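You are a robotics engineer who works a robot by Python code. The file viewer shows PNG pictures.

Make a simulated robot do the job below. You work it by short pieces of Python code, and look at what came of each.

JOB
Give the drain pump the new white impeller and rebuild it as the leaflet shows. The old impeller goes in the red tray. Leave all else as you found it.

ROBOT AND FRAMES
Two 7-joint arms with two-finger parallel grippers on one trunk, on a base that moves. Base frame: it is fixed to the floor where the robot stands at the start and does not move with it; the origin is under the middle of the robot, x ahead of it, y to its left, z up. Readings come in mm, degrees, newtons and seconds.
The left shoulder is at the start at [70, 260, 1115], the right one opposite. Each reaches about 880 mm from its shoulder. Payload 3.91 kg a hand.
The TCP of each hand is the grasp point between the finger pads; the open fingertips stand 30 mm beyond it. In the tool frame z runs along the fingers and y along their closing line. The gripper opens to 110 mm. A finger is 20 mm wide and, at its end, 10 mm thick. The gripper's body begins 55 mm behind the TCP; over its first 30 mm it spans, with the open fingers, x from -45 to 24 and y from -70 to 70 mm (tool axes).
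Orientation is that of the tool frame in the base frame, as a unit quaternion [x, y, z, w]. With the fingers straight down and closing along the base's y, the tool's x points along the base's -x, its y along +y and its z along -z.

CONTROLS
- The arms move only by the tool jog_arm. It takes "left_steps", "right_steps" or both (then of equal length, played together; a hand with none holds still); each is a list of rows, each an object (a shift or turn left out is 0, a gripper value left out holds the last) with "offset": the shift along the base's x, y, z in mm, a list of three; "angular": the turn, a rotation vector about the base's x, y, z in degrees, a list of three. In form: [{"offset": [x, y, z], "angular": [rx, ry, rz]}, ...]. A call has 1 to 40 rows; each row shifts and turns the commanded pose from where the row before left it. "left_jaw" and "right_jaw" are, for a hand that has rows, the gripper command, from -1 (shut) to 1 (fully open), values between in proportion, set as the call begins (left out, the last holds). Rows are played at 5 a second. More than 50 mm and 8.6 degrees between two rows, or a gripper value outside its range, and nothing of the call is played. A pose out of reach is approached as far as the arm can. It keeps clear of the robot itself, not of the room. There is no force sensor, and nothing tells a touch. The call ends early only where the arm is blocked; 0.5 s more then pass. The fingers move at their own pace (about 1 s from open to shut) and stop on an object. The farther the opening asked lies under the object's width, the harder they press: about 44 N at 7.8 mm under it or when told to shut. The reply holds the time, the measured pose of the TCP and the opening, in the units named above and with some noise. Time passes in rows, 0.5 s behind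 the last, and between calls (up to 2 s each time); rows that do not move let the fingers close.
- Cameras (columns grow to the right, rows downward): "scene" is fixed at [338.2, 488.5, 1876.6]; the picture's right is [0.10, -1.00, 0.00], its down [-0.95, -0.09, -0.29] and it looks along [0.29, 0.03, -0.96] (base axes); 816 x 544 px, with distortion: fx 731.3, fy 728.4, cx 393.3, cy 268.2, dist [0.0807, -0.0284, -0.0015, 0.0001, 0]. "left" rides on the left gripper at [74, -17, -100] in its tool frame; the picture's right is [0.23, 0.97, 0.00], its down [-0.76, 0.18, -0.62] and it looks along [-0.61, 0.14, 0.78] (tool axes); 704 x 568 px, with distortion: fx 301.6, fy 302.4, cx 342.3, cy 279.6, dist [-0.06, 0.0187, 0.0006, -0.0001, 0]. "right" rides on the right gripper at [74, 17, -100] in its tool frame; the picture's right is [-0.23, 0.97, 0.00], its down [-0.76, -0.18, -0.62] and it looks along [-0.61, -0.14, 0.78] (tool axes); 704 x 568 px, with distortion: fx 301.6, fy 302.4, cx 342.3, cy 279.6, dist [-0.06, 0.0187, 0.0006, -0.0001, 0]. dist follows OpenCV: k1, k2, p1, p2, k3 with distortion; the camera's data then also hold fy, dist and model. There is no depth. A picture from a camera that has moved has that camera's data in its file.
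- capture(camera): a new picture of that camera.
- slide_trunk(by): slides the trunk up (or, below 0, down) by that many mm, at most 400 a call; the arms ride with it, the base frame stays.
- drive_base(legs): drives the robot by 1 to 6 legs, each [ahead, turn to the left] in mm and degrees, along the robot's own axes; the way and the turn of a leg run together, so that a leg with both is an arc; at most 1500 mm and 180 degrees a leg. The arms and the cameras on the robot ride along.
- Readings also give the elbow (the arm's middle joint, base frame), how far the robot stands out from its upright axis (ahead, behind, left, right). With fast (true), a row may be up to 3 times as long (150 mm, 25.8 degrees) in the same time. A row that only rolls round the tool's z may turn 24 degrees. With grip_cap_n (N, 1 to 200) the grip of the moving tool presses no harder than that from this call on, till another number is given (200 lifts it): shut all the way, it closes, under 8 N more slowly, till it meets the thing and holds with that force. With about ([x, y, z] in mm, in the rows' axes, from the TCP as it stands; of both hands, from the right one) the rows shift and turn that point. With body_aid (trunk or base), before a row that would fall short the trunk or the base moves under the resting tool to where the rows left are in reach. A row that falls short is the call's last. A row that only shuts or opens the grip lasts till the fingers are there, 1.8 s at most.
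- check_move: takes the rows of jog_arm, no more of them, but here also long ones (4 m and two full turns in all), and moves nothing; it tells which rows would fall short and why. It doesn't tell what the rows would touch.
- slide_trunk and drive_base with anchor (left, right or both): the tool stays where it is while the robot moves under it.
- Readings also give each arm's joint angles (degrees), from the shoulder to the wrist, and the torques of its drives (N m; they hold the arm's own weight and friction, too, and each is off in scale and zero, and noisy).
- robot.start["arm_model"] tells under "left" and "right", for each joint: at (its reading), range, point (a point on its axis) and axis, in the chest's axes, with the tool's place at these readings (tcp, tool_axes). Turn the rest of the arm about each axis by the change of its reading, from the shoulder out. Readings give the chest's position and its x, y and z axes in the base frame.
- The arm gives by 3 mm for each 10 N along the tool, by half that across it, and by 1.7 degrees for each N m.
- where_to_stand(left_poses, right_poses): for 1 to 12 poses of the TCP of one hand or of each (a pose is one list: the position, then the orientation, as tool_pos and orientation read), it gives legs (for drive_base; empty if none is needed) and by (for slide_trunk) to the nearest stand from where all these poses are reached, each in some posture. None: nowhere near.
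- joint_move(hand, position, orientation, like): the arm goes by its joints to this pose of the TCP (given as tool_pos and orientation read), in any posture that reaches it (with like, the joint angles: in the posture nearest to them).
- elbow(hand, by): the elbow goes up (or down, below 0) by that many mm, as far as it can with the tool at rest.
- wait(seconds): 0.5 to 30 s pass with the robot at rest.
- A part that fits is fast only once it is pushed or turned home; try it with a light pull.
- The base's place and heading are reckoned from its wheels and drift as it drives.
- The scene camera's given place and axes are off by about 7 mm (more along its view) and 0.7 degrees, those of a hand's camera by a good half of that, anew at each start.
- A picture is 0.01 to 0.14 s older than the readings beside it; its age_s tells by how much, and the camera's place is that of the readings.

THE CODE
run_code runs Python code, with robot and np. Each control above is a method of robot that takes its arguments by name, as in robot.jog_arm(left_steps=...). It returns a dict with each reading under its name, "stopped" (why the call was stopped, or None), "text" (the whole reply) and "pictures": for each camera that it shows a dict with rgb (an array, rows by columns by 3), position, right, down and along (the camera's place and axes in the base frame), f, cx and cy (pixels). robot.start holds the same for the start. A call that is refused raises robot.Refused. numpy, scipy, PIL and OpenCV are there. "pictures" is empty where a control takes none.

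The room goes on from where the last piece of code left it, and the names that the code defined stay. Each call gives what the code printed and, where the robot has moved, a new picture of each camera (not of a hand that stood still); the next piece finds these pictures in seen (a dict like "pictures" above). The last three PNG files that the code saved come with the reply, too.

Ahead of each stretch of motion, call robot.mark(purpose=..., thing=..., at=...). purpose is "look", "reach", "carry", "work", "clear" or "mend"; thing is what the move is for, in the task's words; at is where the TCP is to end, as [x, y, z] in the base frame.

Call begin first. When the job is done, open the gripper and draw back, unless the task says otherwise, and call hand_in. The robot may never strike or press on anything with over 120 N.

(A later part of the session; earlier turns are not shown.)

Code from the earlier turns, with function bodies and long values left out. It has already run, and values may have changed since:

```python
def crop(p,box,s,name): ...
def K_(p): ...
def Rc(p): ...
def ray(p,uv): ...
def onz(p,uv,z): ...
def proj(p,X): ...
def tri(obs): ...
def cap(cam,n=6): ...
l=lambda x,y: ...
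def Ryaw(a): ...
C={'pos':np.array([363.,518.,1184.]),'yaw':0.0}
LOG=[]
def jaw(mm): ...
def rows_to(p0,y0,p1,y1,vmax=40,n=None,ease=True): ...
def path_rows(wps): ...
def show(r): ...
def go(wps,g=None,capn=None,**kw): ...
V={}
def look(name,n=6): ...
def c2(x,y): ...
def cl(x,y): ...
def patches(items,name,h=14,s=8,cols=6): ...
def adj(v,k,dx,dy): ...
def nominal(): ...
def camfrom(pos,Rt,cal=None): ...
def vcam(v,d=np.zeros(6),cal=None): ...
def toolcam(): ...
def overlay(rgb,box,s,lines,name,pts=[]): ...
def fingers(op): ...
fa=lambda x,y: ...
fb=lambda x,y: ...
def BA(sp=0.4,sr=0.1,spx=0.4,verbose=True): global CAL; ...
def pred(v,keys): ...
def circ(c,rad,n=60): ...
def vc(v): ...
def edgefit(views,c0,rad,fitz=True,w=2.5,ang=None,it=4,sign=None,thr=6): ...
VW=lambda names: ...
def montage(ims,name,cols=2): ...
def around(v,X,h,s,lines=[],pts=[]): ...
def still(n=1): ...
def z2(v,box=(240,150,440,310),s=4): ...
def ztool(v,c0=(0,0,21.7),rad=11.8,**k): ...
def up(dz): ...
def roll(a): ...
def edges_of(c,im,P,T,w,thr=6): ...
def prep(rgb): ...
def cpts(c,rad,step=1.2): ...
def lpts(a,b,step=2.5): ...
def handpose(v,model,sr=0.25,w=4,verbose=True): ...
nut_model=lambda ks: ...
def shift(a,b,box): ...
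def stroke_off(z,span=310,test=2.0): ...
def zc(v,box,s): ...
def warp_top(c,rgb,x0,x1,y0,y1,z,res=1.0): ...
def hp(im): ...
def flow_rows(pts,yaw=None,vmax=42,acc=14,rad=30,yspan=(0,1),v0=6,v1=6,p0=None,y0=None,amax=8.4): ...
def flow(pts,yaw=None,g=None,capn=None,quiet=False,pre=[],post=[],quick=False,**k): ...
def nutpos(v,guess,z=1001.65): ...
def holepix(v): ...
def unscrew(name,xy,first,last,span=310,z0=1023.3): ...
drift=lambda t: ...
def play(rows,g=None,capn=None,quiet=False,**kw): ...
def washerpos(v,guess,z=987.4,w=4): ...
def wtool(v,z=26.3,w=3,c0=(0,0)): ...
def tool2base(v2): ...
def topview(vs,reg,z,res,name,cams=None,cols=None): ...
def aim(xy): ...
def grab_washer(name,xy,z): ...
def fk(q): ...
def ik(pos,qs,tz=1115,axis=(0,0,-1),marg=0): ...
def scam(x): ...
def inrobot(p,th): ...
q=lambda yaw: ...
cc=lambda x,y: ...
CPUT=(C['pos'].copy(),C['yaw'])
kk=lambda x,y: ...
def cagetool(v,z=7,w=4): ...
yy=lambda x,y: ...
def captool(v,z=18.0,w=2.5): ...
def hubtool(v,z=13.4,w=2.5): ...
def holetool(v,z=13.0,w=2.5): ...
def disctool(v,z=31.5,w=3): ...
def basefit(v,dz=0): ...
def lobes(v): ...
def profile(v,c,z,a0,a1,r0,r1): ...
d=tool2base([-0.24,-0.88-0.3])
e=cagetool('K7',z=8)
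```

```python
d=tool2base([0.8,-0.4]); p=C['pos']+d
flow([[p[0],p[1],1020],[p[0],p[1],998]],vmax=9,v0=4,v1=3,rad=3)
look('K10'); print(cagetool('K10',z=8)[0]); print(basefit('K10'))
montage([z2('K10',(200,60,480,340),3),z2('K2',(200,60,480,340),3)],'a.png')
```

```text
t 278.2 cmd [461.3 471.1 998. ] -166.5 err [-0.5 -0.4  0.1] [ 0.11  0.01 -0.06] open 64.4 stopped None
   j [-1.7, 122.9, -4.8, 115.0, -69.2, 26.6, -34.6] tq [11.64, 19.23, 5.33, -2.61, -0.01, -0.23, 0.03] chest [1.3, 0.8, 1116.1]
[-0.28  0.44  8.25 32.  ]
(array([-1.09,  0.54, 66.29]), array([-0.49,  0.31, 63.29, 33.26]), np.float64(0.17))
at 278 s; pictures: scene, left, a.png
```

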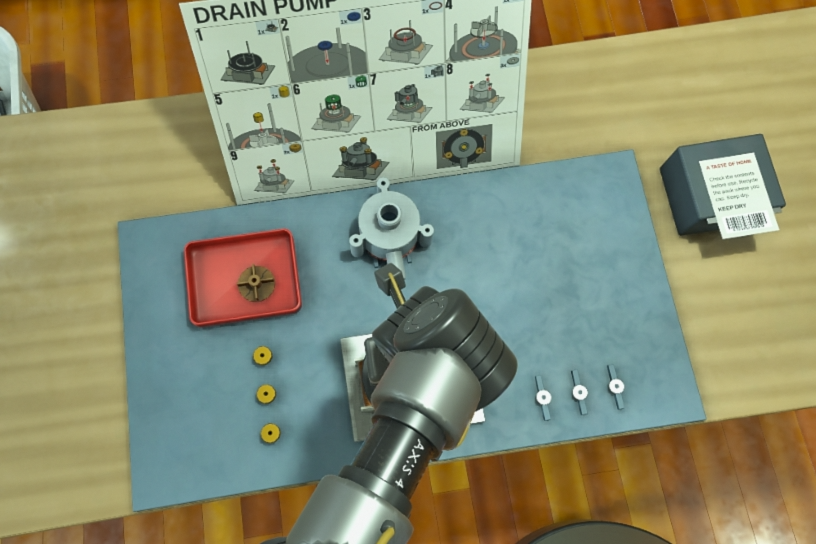

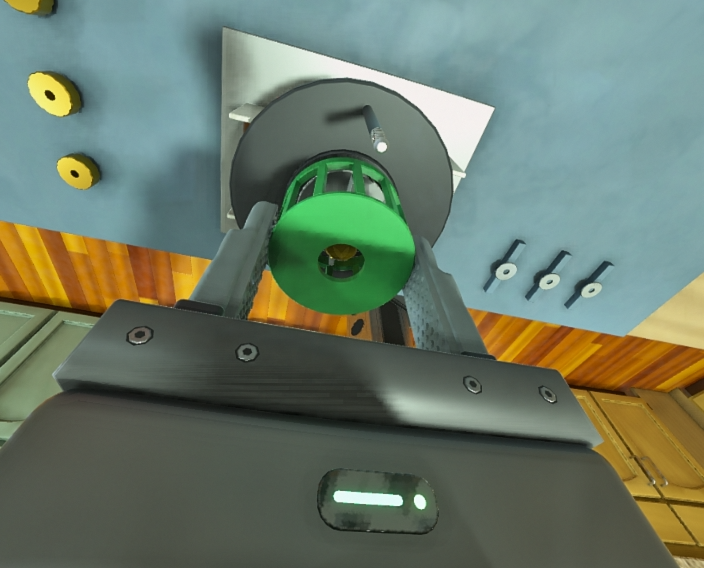

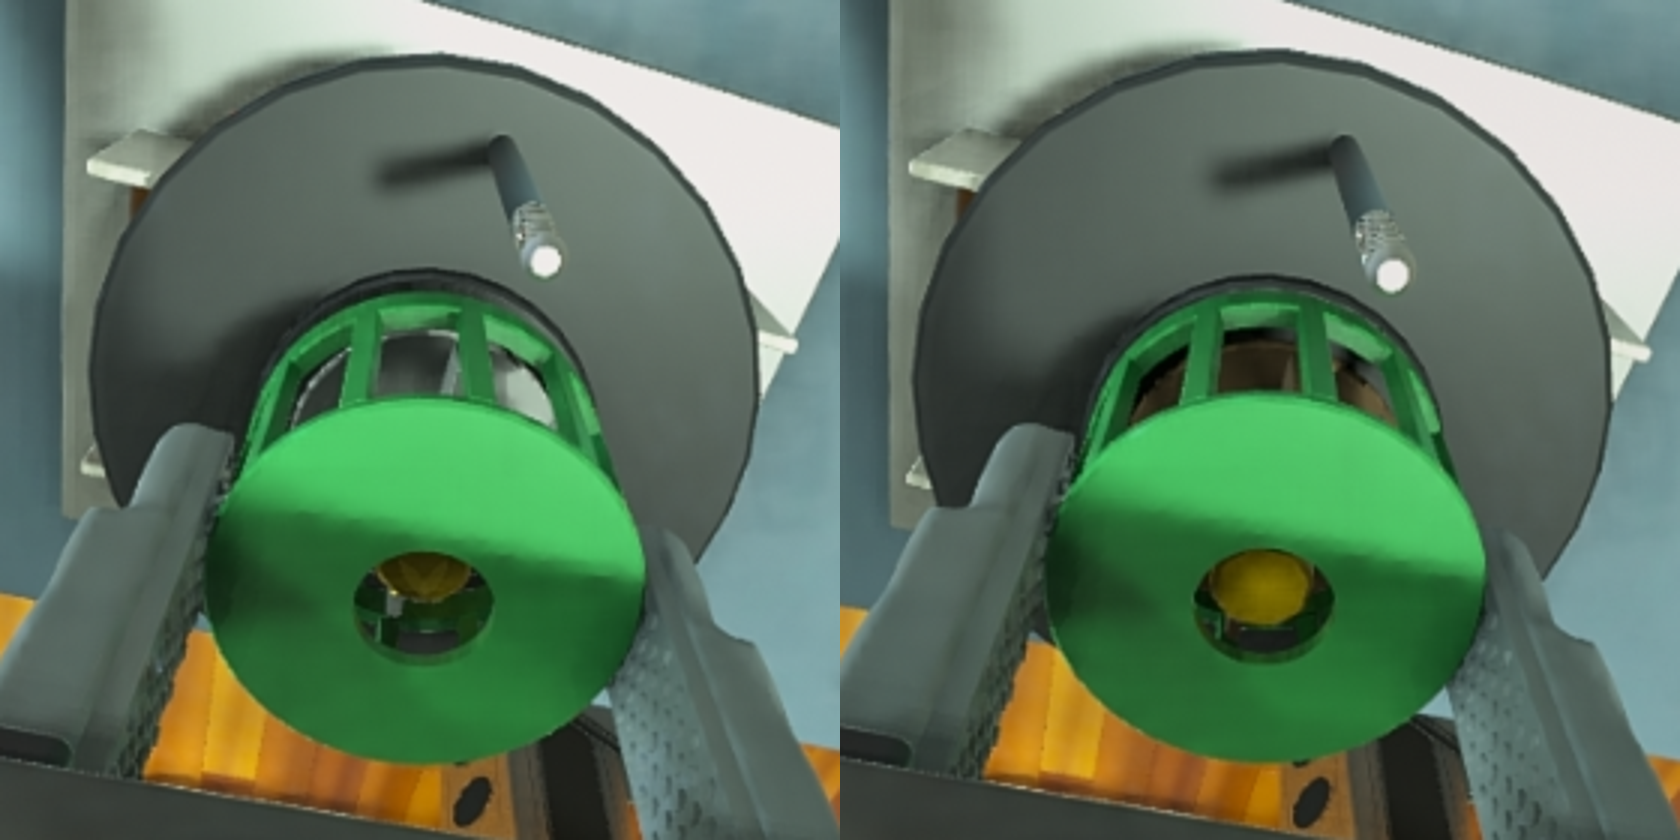

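```python
d=tool2base([-0.6,0.1]); p=C['pos']+d
flow([[p[0],p[1],995],[p[0],p[1],988.5]],vmax=4,v0=3,v1=2,rad=2)
look('K11'); print(cagetool('K11',z=8)[0]); print(basefit('K11'))
montage([z2('K11',(200,60,480,340),3),z2('K2',(200,60,480,340),3)],'a.png')
```

```text
t 279.0 cmd [460.7 470.9 988.5] -166.5 err [-0.3 -0.7  2.5] [ 0.23  0.03 -0.06] open 64.4 stopped None
   j [-2.1, 122.0, -5.0, 115.5, -68.8, 25.4, -34.2] tq [10.1, 17.87, 3.98, -1.85, -0.28, -0.11, -0.1] chest [1.0, 0.3, 1116.2]
[-0.26  0.41  8.25 32.  ]
(array([-0.46,  0.09, 58.29]), array([ 0.56, -0.15, 55.29, 32.9 ]), np.float64(0.19))
at 279 s; pictures: scene, left, a.png
```

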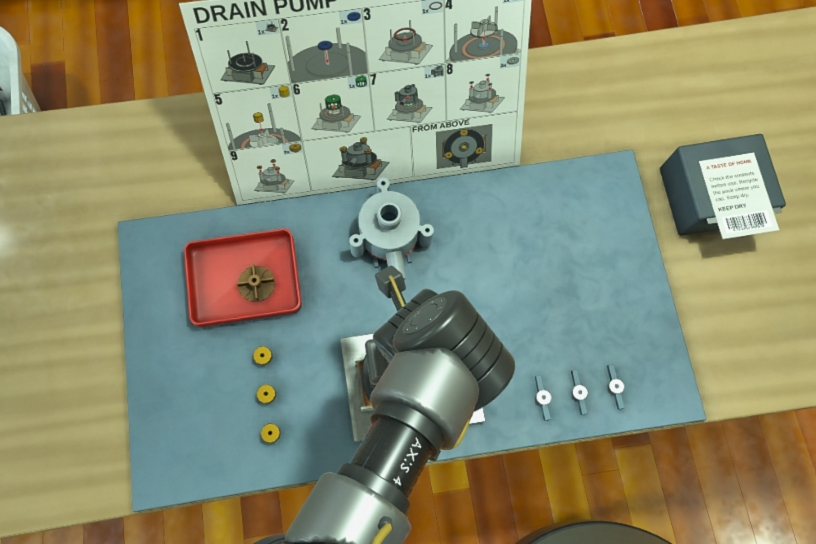

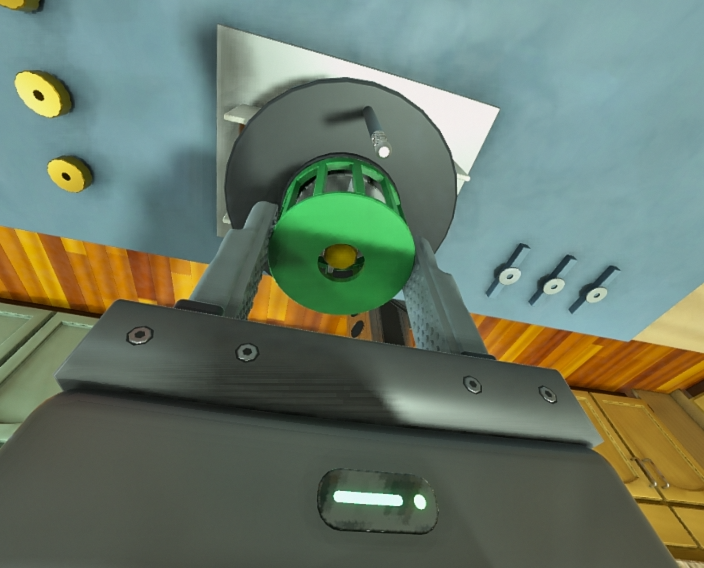

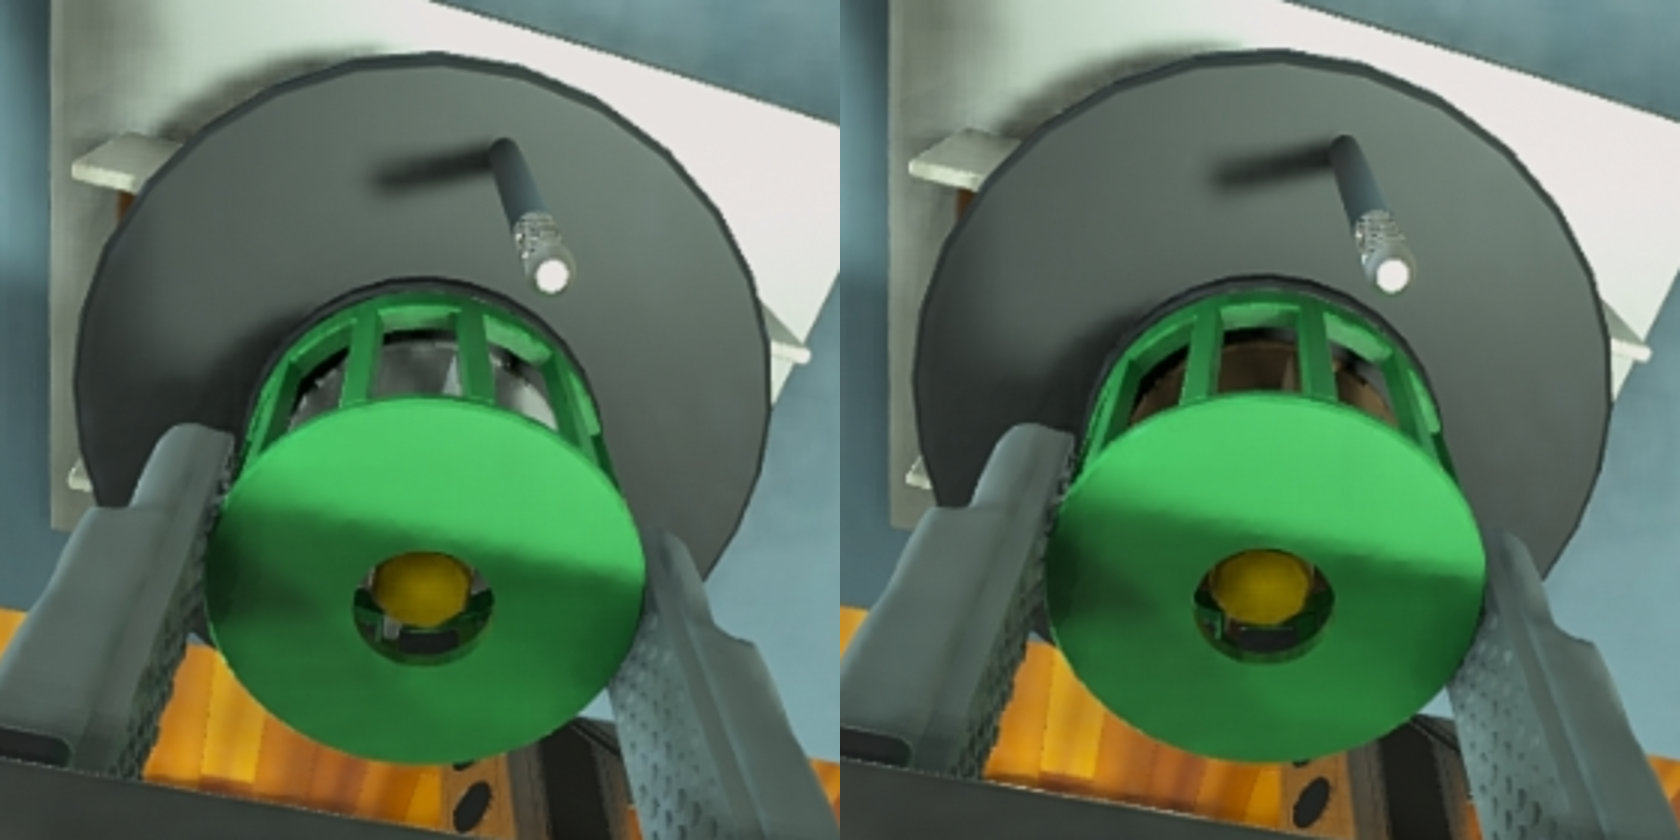

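```python
robot.mark(purpose='clear',thing='green cage',at=[460.7,470.9,1042])
play(up(1.2),g=80,quiet=True); print(LOG[-1][2]['left_opening'])
flow([[460.7,470.9,1042]],vmax=25,v1=14,quiet=True)
look('K12'); print(cagetool('K12',z=60)[0],basefit('K12')[0])
print(CPUT)
robot.mark(purpose='reach',thing='grey cover',at=[668.4,519.1,930.3])
flow([[475,474,1054],[668.4,519.1,1035],[668.4,519.1,972]],g=100,rad=[20,45],v0=12)
look('C10'); cv=[(toolcam(),V['C10']['rgb'])]
print(edgefit(cv,[0,0,44-26.7],11.7,fitz='r',w=4),edgefit(cv,[0,0,44],41.25,fitz='r',w=4))
montage([z2('K12',(200,60,480,340),3),z2('C10',(200,60,480,340),3)],'a.png')
```

```text
80.1
[ 0.51  0.75 59.77 32.  ] [  0.07   0.78 110.59]
(array([668. , 519.5, 928.7]), -166.49999999999991)
t 282.9 cmd [668.4 519.1 972. ] -166.5 err [ 0.6 -0.8 -0.2] [0.09 0.24 0.05] open 100.4 stopped None
   j [-51.6, 139.1, 5.2, 57.1, -52.5, 52.9, -50.8] tq [26.7, 11.99, 1.94, -4.84, 0.03, -0.07, -0.02] chest [1.3, 0.5, 1116.1]
(array([ 0.1 , -1.38, 17.39, 11.7 ]), np.float64(0.09419356666922796), 94) (array([ 0.12, -1.54, 43.76, 41.25]), np.float64(0.18624251153110463), 88)
at 283 s; pictures: scene, left, a.png
```

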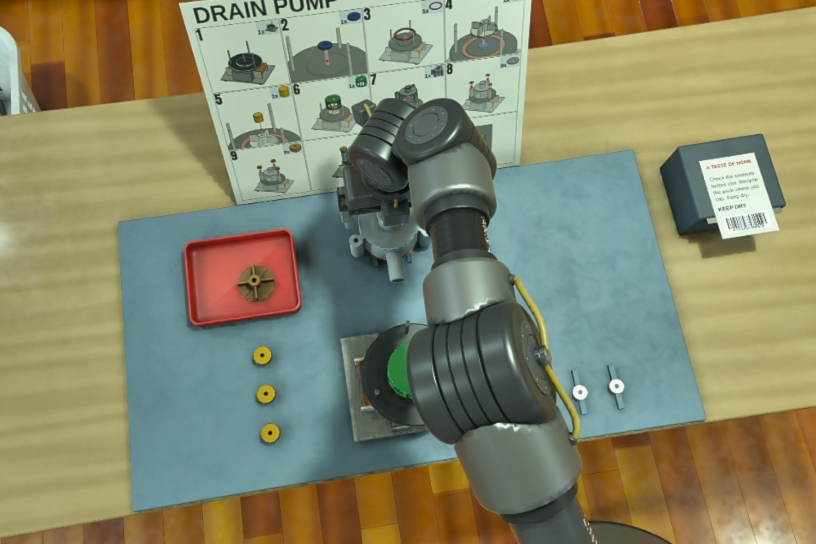

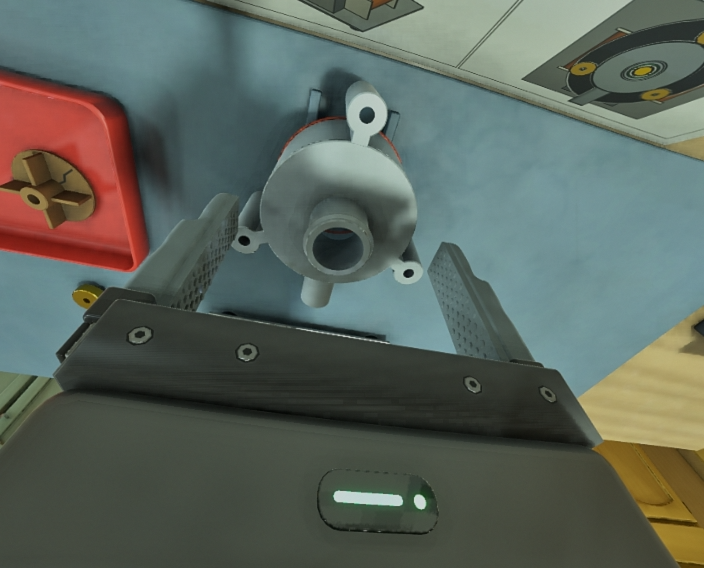

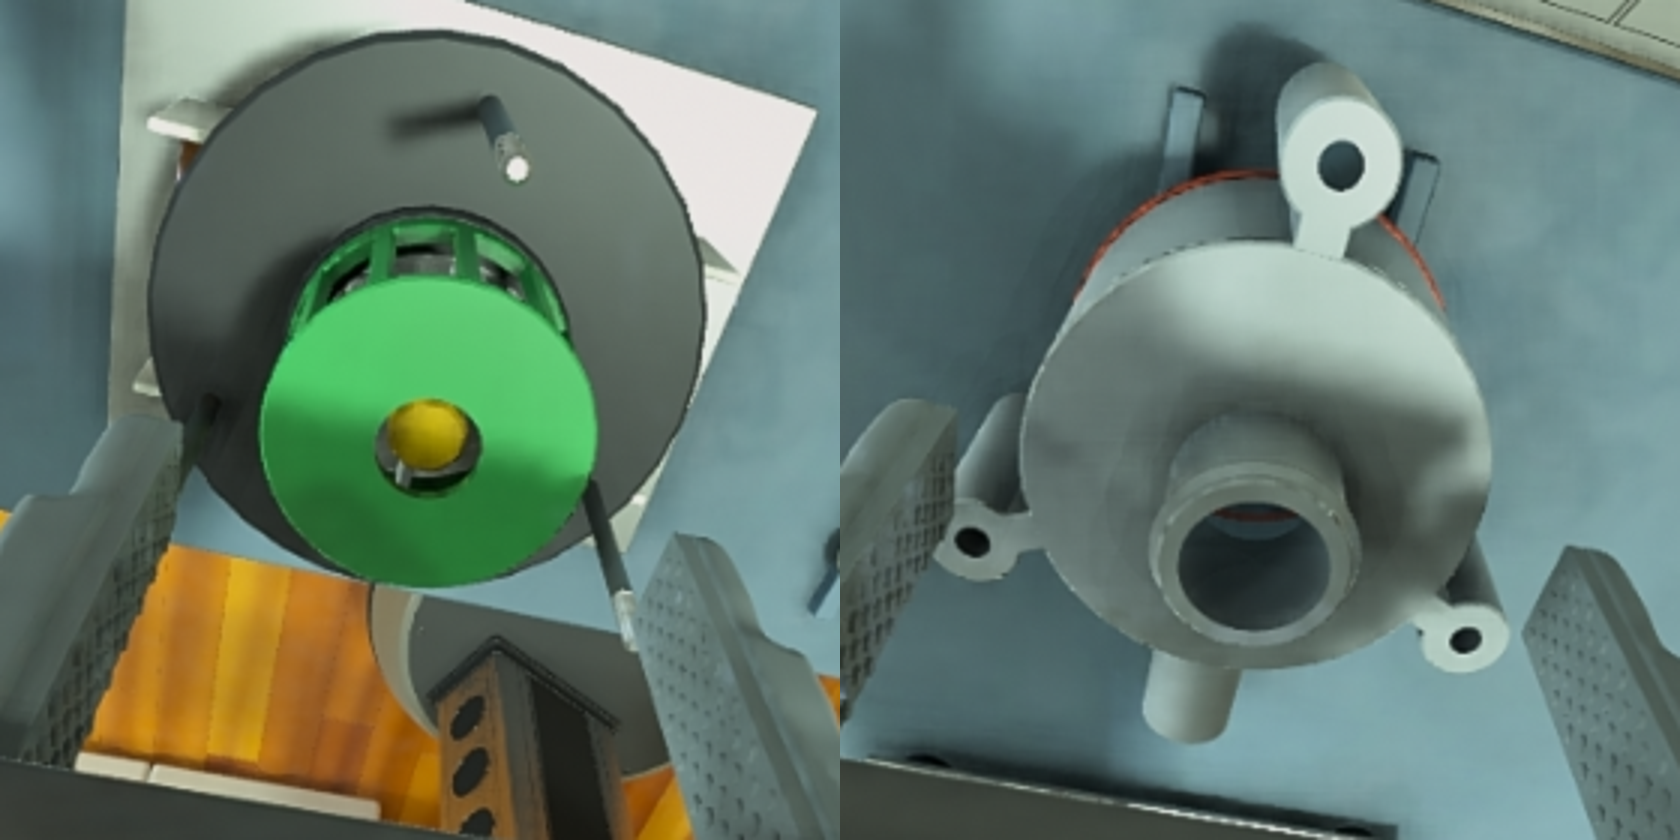

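```python
d=tool2base([0.2,-1.6]); p=C['pos']+d; print(d)
flow([[p[0],p[1],962],[p[0],p[1],931.0]],vmax=16,v1=4,rad=5)
def covtool(v,dz=0):
    cv=[(toolcam(),V[v]['rgb'])]
    return edgefit(cv,[0,0,-24.3+dz],11.7,fitz='r',w=4)[0],edgefit(cv,[0,0,2.5+dz],41.25,fitz='r',w=4)[0]
look('C11'); e=covtool('C11'); print(e); print('ref',covtool('C2'))
assert np.abs(e[0][:2]-[0,0.2]).max()<2
play(still(1),g=0,capn=200)
look('C12'); print(covtool('C12'))
montage([z2('C12',(180,80,500,380),3),z2('C2',(180,80,500,380),3)],'a.png')
```

```text
[-0.18  1.6   0.  ]
t 284.2 cmd [668.2 520.7 931. ] -166.5 err [ 1.1 -0.5  0.9] [0.1  0.13 0.17] open 100.4 stopped None
   j [-55.3, 136.8, 7.8, 58.3, -49.4, 48.8, -48.4] tq [27.03, 11.34, 2.33, -4.53, -0.07, -0.26, -0.04] chest [1.3, 0.5, 1116.1]
(array([ -1.28,   0.89, -22.72,  11.7 ]), array([-1.34,  0.89,  3.62, 41.25]))
ref (array([ -0.04,   0.16, -24.36,  11.7 ]), array([-0.33,  0.27,  2.46, 41.25]))
t 285.3 cmd [668.2 520.7 931. ] -166.5 err [0.8 0.5 0.2] [0.1  0.13 0.17] open 83.6 stopped None
   j [-55.2, 136.7, 7.7, 58.4, -49.4, 48.8, -48.5] tq [26.3, 11.89, 2.54, -5.04, 0.04, -0.24, -0.03] chest [1.3, 0.5, 1116.1]
(array([ -0.37,   0.18, -23.05,  11.7 ]), array([-0.42,  0.13,  3.26, 41.25]))
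at 285 s; pictures: scene, left, a.png
```

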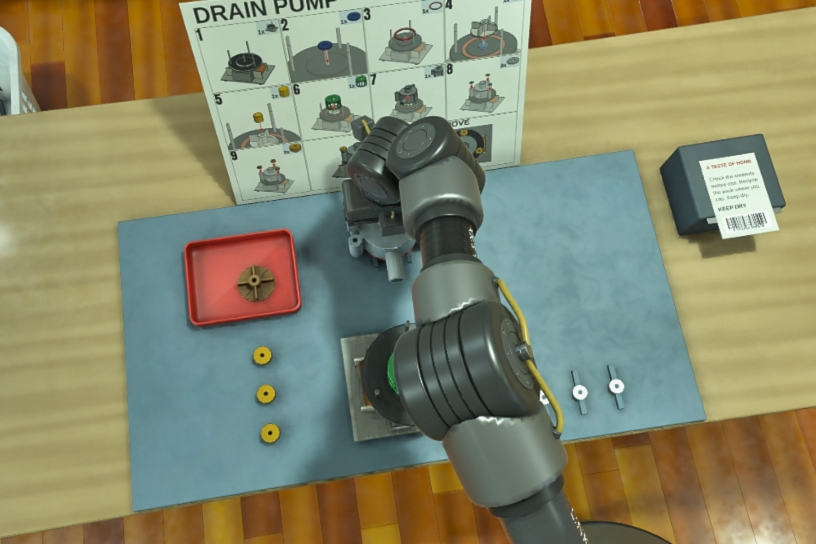

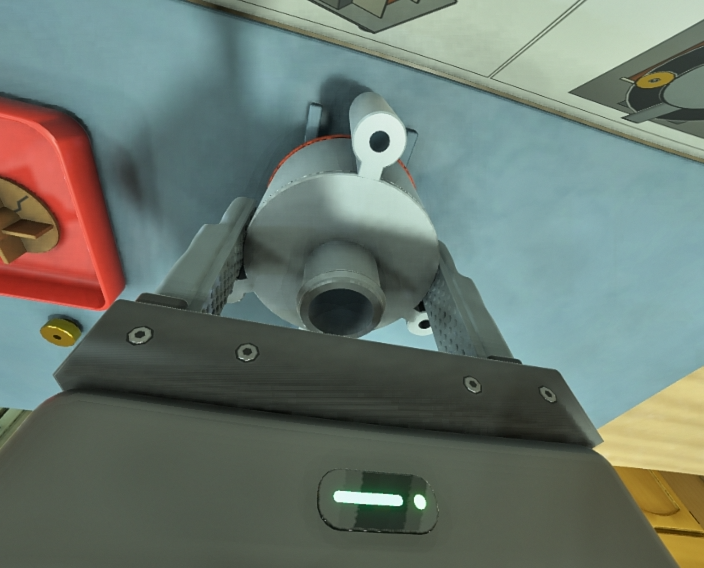

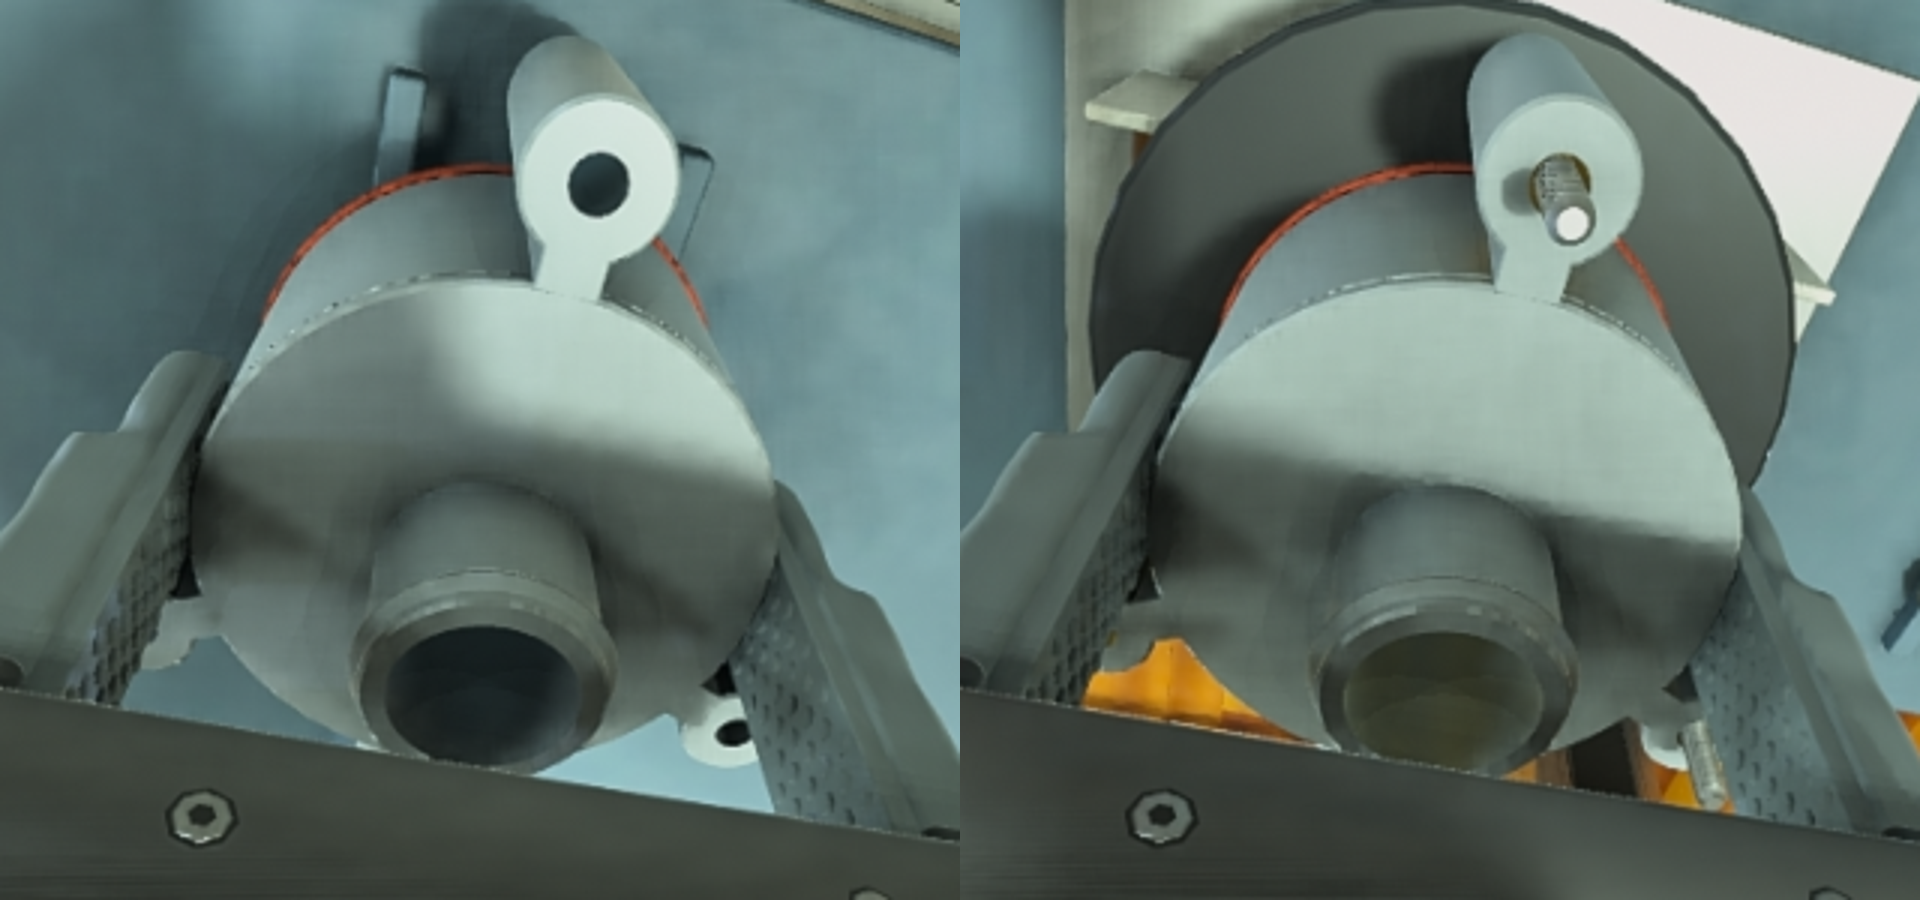

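```python
robot.mark(purpose='carry',thing='grey cover with red seal',at=[460.6,470.2,988.6])
p=C['pos'].copy()
flow([[p[0]-3,p[1]-1,958]],vmax=12,v0=3,v1=8,acc=6)
look('C13'); print(covtool('C13'))
montage([z2('C13',(180,80,500,380),3),z2('C5',(180,80,500,380),3)],'a.png')
```

```text
t 286.4 cmd [665.2 519.7 958. ] -166.5 err [0.1 0.2 0.6] [0.1  0.13 0.17] open 83.6 stopped None
   j [-51.7, 137.8, 5.7, 59.2, -51.1, 50.6, -49.4] tq [26.05, 13.04, 2.49, -5.11, -0.08, -0.07, -0.05] chest [1.2, 0.5, 1116.1]
(array([ -0.55,   0.17, -22.86,  11.7 ]), array([-0.53,  0.09,  3.36, 41.25]))
at 286 s; pictures: scene, left, a.png
```

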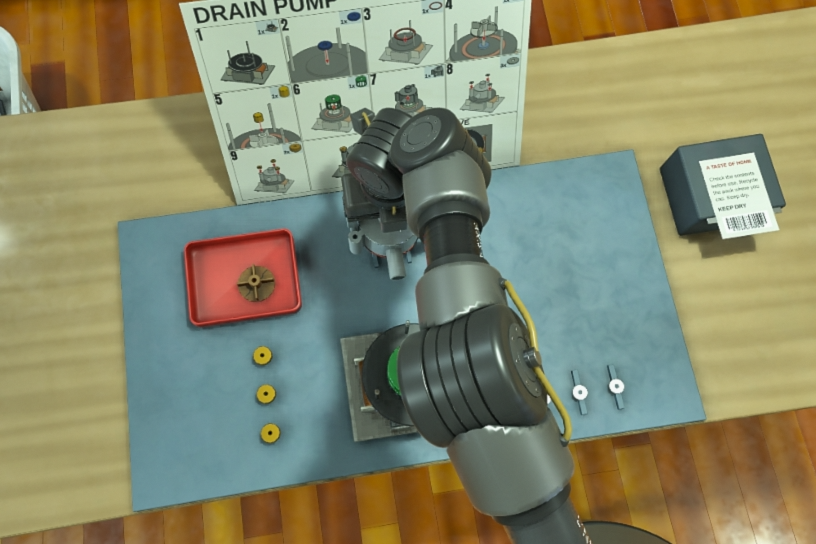

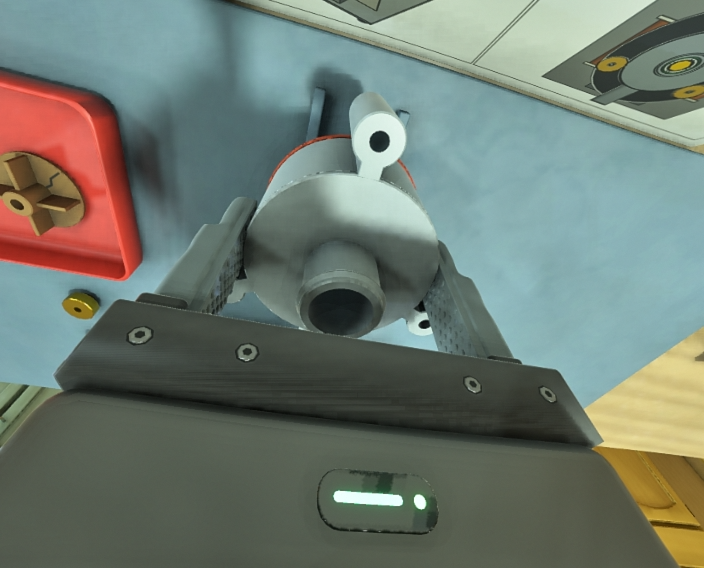

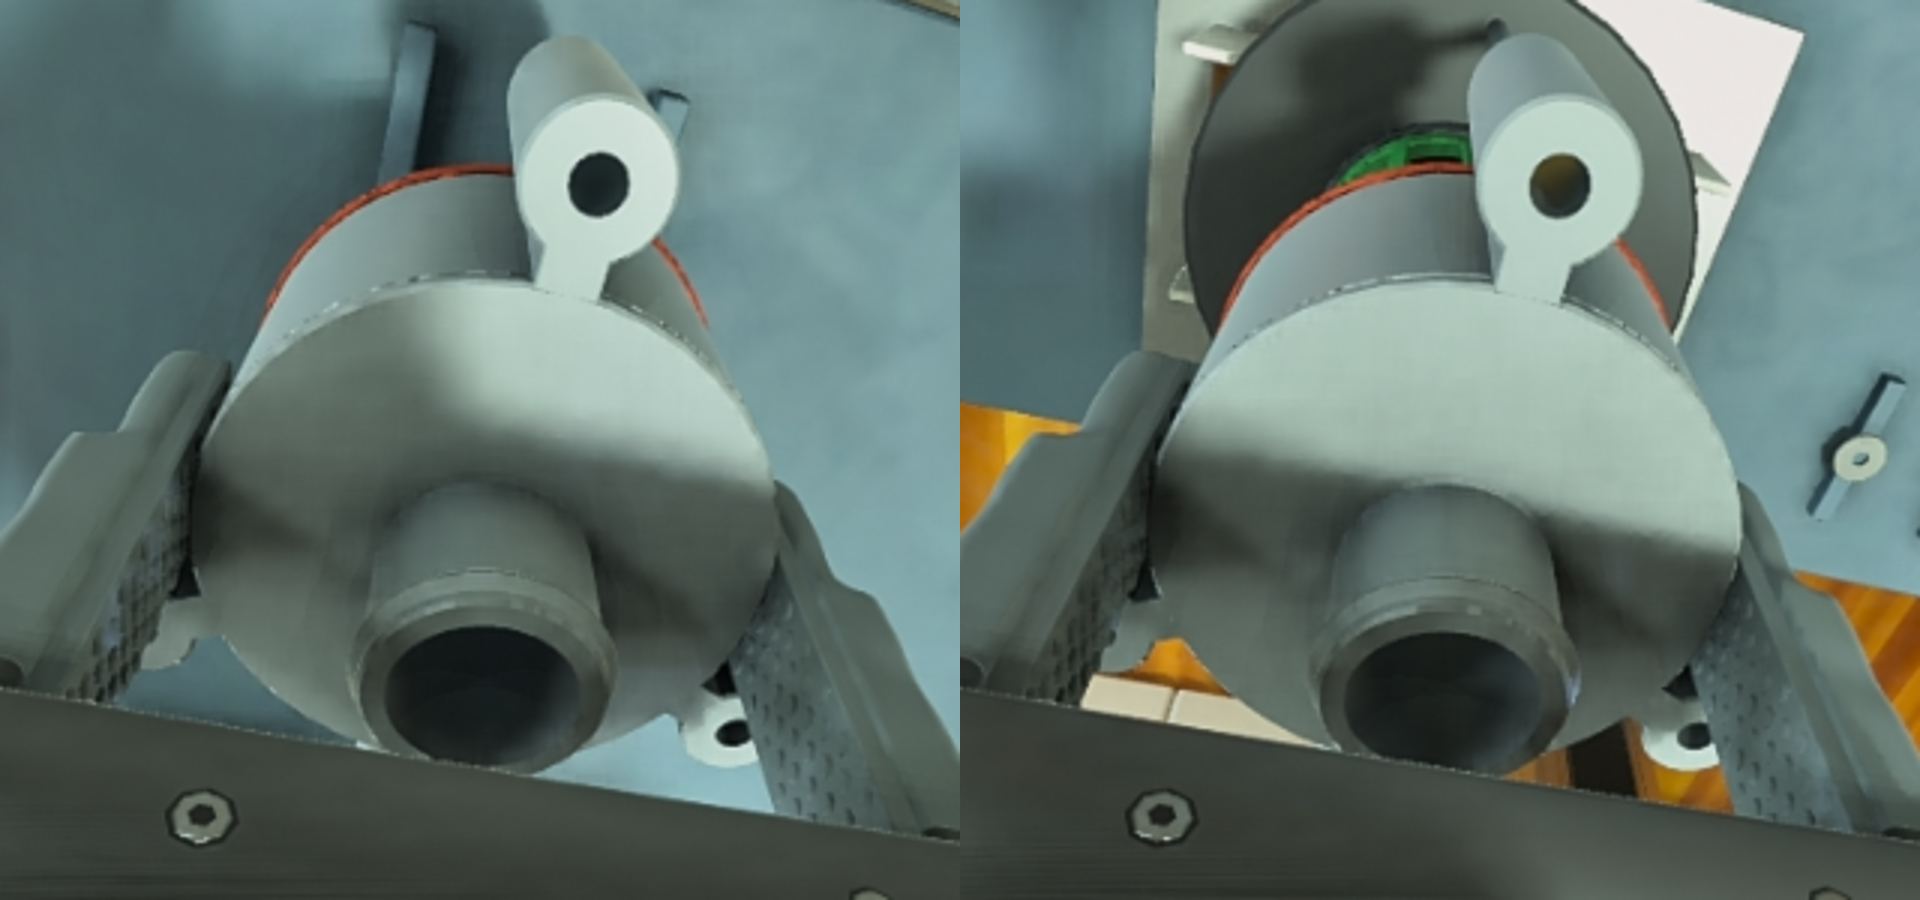

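```python
flow([[645,514,1080],[460.7,470.3,1080],[460.7,470.3,1063]],vmax=25,acc=8,v0=6,v1=3,rad=[50,14])
look('C14'); print(covtool('C14'))
for k in ['C2','C3','C4','C5','C14']:
    print(k,V[k]['cmd'],basefit(k))
montage([z2('C14',(200,40,480,260),3),z2('C5',(200,40,480,260),3)],'a.png')
```

```text
t 290.0 cmd [ 460.7  470.3 1063. ] -166.5 err [0.  0.2 0.7] [0.1  0.13 0.17] open 83.6 stopped None
   j [0.7, 131.2, -5.1, 111.1, -69.2, 36.5, -37.8] tq [10.85, 18.49, 5.25, -3.89, 0.05, -0.29, -0.01] chest [0.3, 0.5, 1116.1]
(array([ -0.39,   0.16, -23.03,  11.7 ]), array([-0.41,  0.19,  3.18, 41.25]))
C2 (array([460.6, 470. , 988. ]), -166.49999999999991) (array([-0.16, -0.13, 56.17]), array([-6.5 , -3.  , 53.17, 40.68]), np.float64(0.21))
C3 (array([ 460.6,  470. , 1003. ]), -166.49999999999991) (array([ 0.25, -0.41, 71.52]), array([-2.8 ,  2.25, 68.52, 37.47]), np.float64(0.13))
C4 (array([ 460.6,  470. , 1003. ]), -166.49999999999991) (array([ 0.46, -0.37, 71.44]), array([-4.  , -3.5 , 68.44, 40.56]), np.float64(0.18))
C5 (array([ 460.6,  470. , 1066. ]), -166.49999999999991) (array([  0.43,  -0.89, 133.29]), array([ -1.51,   0.92, 130.29,  36.01]), np.float64(0.12))
C14 (array([ 460.7,  470.3, 1063. ]), -166.49999999999983) (array([  0.06,  -0.7 , 130.7 ]), array([  1.97,  -1.16, 127.7 ,  31.78]), np.float64(0.11))
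at 290 s; pictures: scene, left, a.png
```

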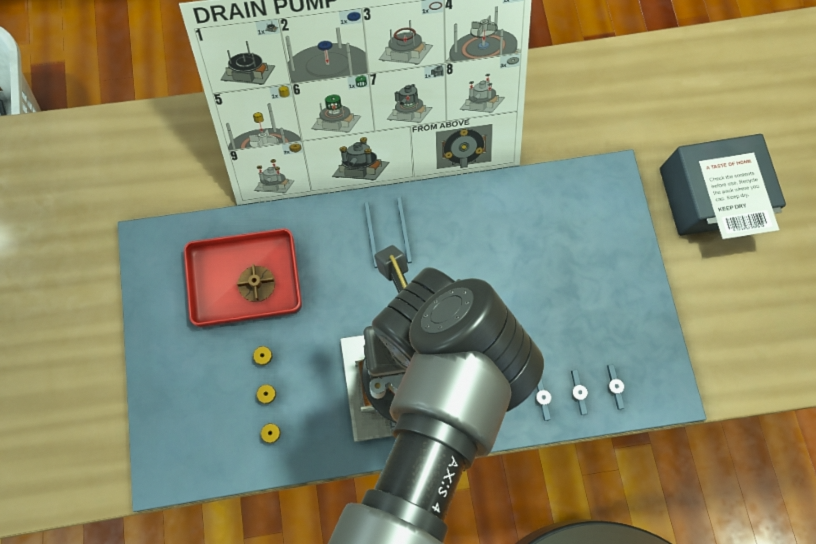

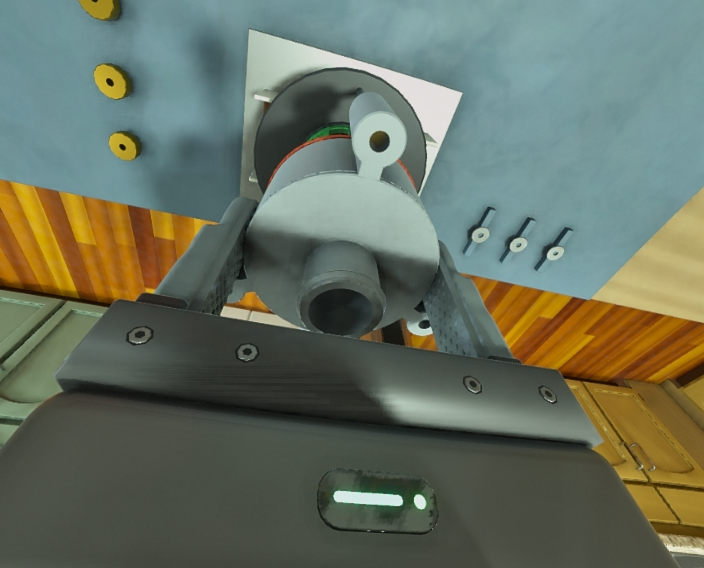

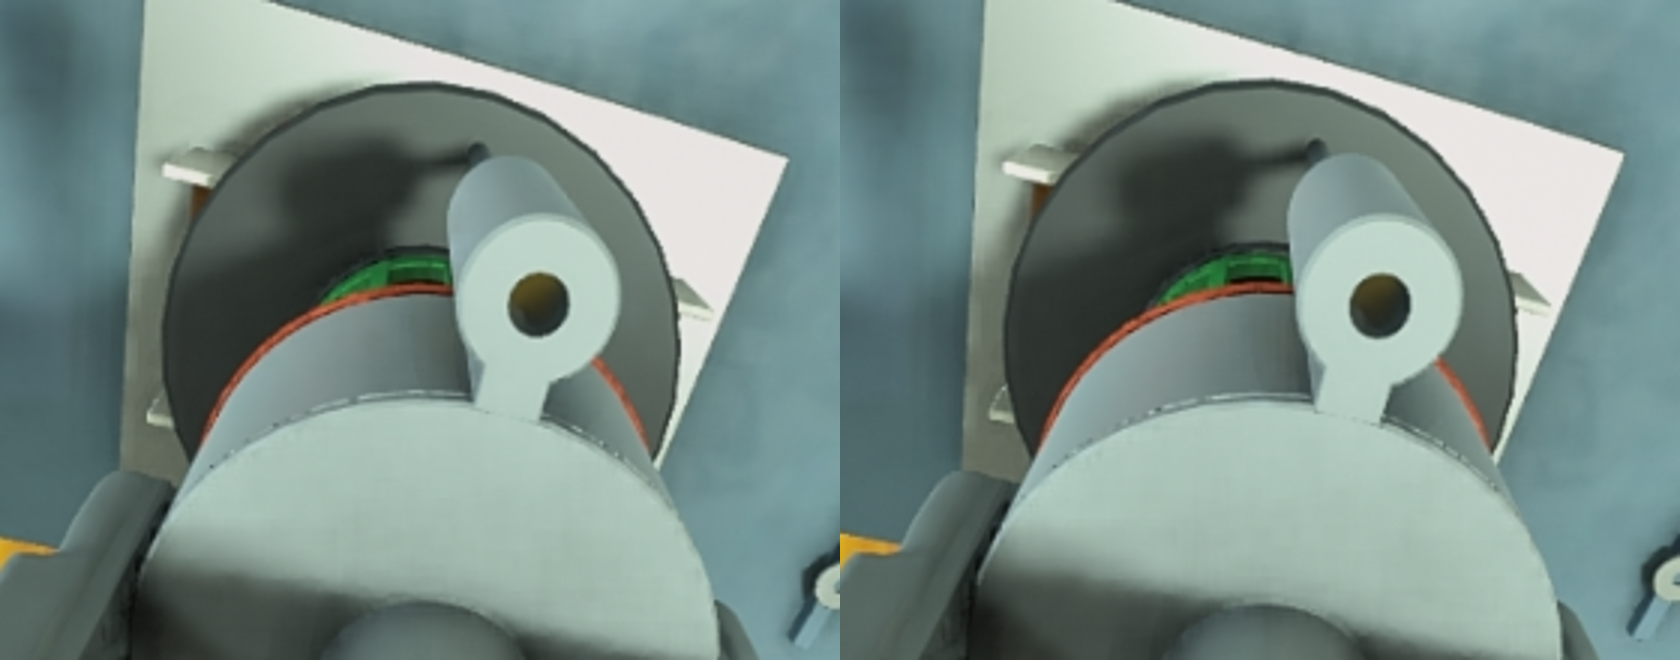

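```python
d=tool2base([0.1,-0.5]); p=C['pos']+d
flow([[p[0],p[1],1060],[p[0],p[1],1049]],vmax=4,v0=3,v1=3,rad=2)
look('C15'); print(covtool('C15'),basefit('C15')[0])
z2('C15',(200,40,480,260),3).save('a.png')
```

```text
t 291.2 cmd [ 460.7  470.8 1049. ] -166.5 err [2.1 0.1 1. ] [0.1  0.13 0.17] open 83.6 stopped None
   j [0.2, 129.9, -5.5, 112.0, -68.6, 34.6, -36.9] tq [11.24, 18.26, 5.32, -3.3, 0.09, -0.22, 0.02] chest [0.4, 0.6, 1116.1]
(array([ -0.41,   0.19, -23.  ,  11.7 ]), array([-0.42,  0.2 ,  3.22, 41.25])) [ -0.71   0.01 117.45]
at 291 s; pictures: scene, left, a.png
```

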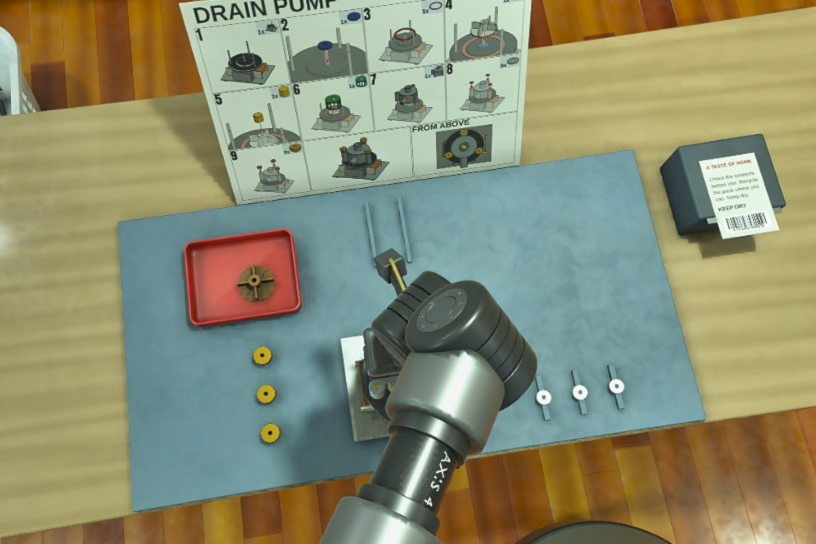

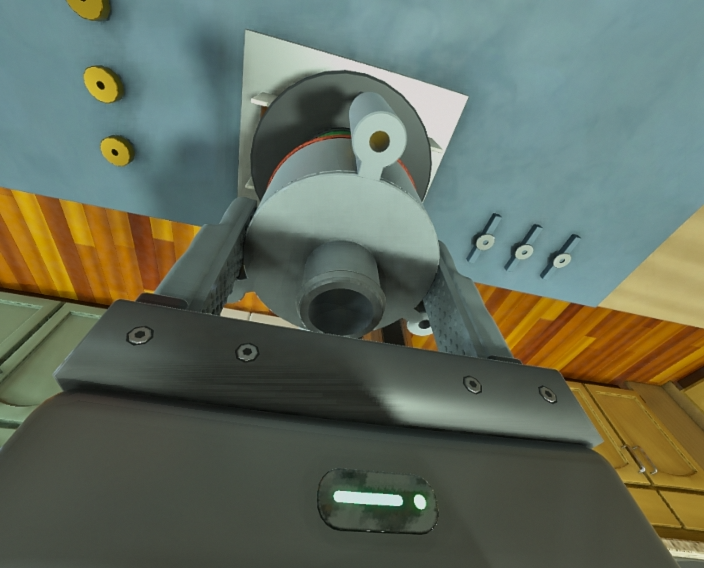

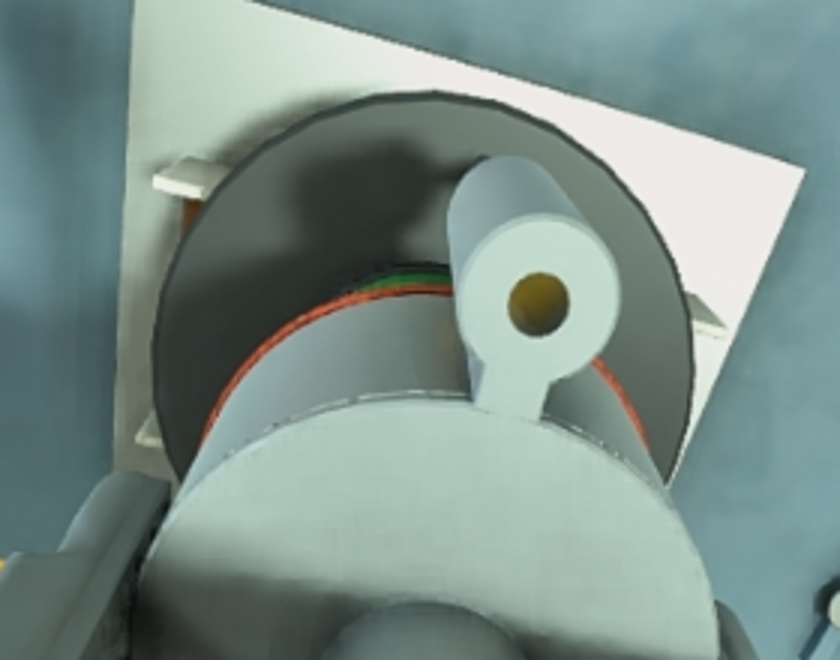

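```python
p=C['pos']+tool2base([-0.2,0])
flow([[p[0],p[1],1031]],vmax=5,v0=3,v1=4)
look('C16'); b=basefit('C16')[0]; print(covtool('C16'),b)
if b[2]<101:
    flow([[p[0],p[1],998]],vmax=9,v0=4,v1=4)
    look('C17'); b=basefit('C17')[0]; print(covtool('C17'),b)
    montage([z2('C16',(200,40,480,260),3),z2('C17',(200,40,480,260),3)],'a.png')
```

```text
t 292.4 cmd [ 460.5  470.8 1031. ] -166.5 err [ 1.1 -0.2 -0.9] [0.09 0.24 0.17] open 83.6 stopped None
   j [-0.4, 128.0, -6.1, 113.3, -67.6, 32.0, -35.7] tq [11.4, 18.91, 4.7, -3.23, -0.02, -0.27, -0.04] chest [0.4, 0.5, 1116.1]
(array([ -0.39,   0.19, -23.01,  11.7 ]), array([-0.43,  0.16,  3.2 , 41.25])) [-0.64  0.29 98.96]
t 293.5 cmd [460.5 470.8 998. ] -166.5 err [1.8 0.6 0.9] [0.09 0.24 0.17] open 83.6 stopped None
   j [-2.1, 124.8, -6.9, 115.2, -66.0, 27.3, -33.9] tq [11.62, 19.37, 5.08, -2.64, 0.07, -0.28, 0.04] chest [0.5, 0.7, 1116.1]
(array([ -0.07,   0.14, -23.35,  11.7 ]), array([-0.4 ,  0.21,  3.2 , 41.25])) [-0.69  0.21 66.18]
at 294 s; pictures: scene, left, a.png
```

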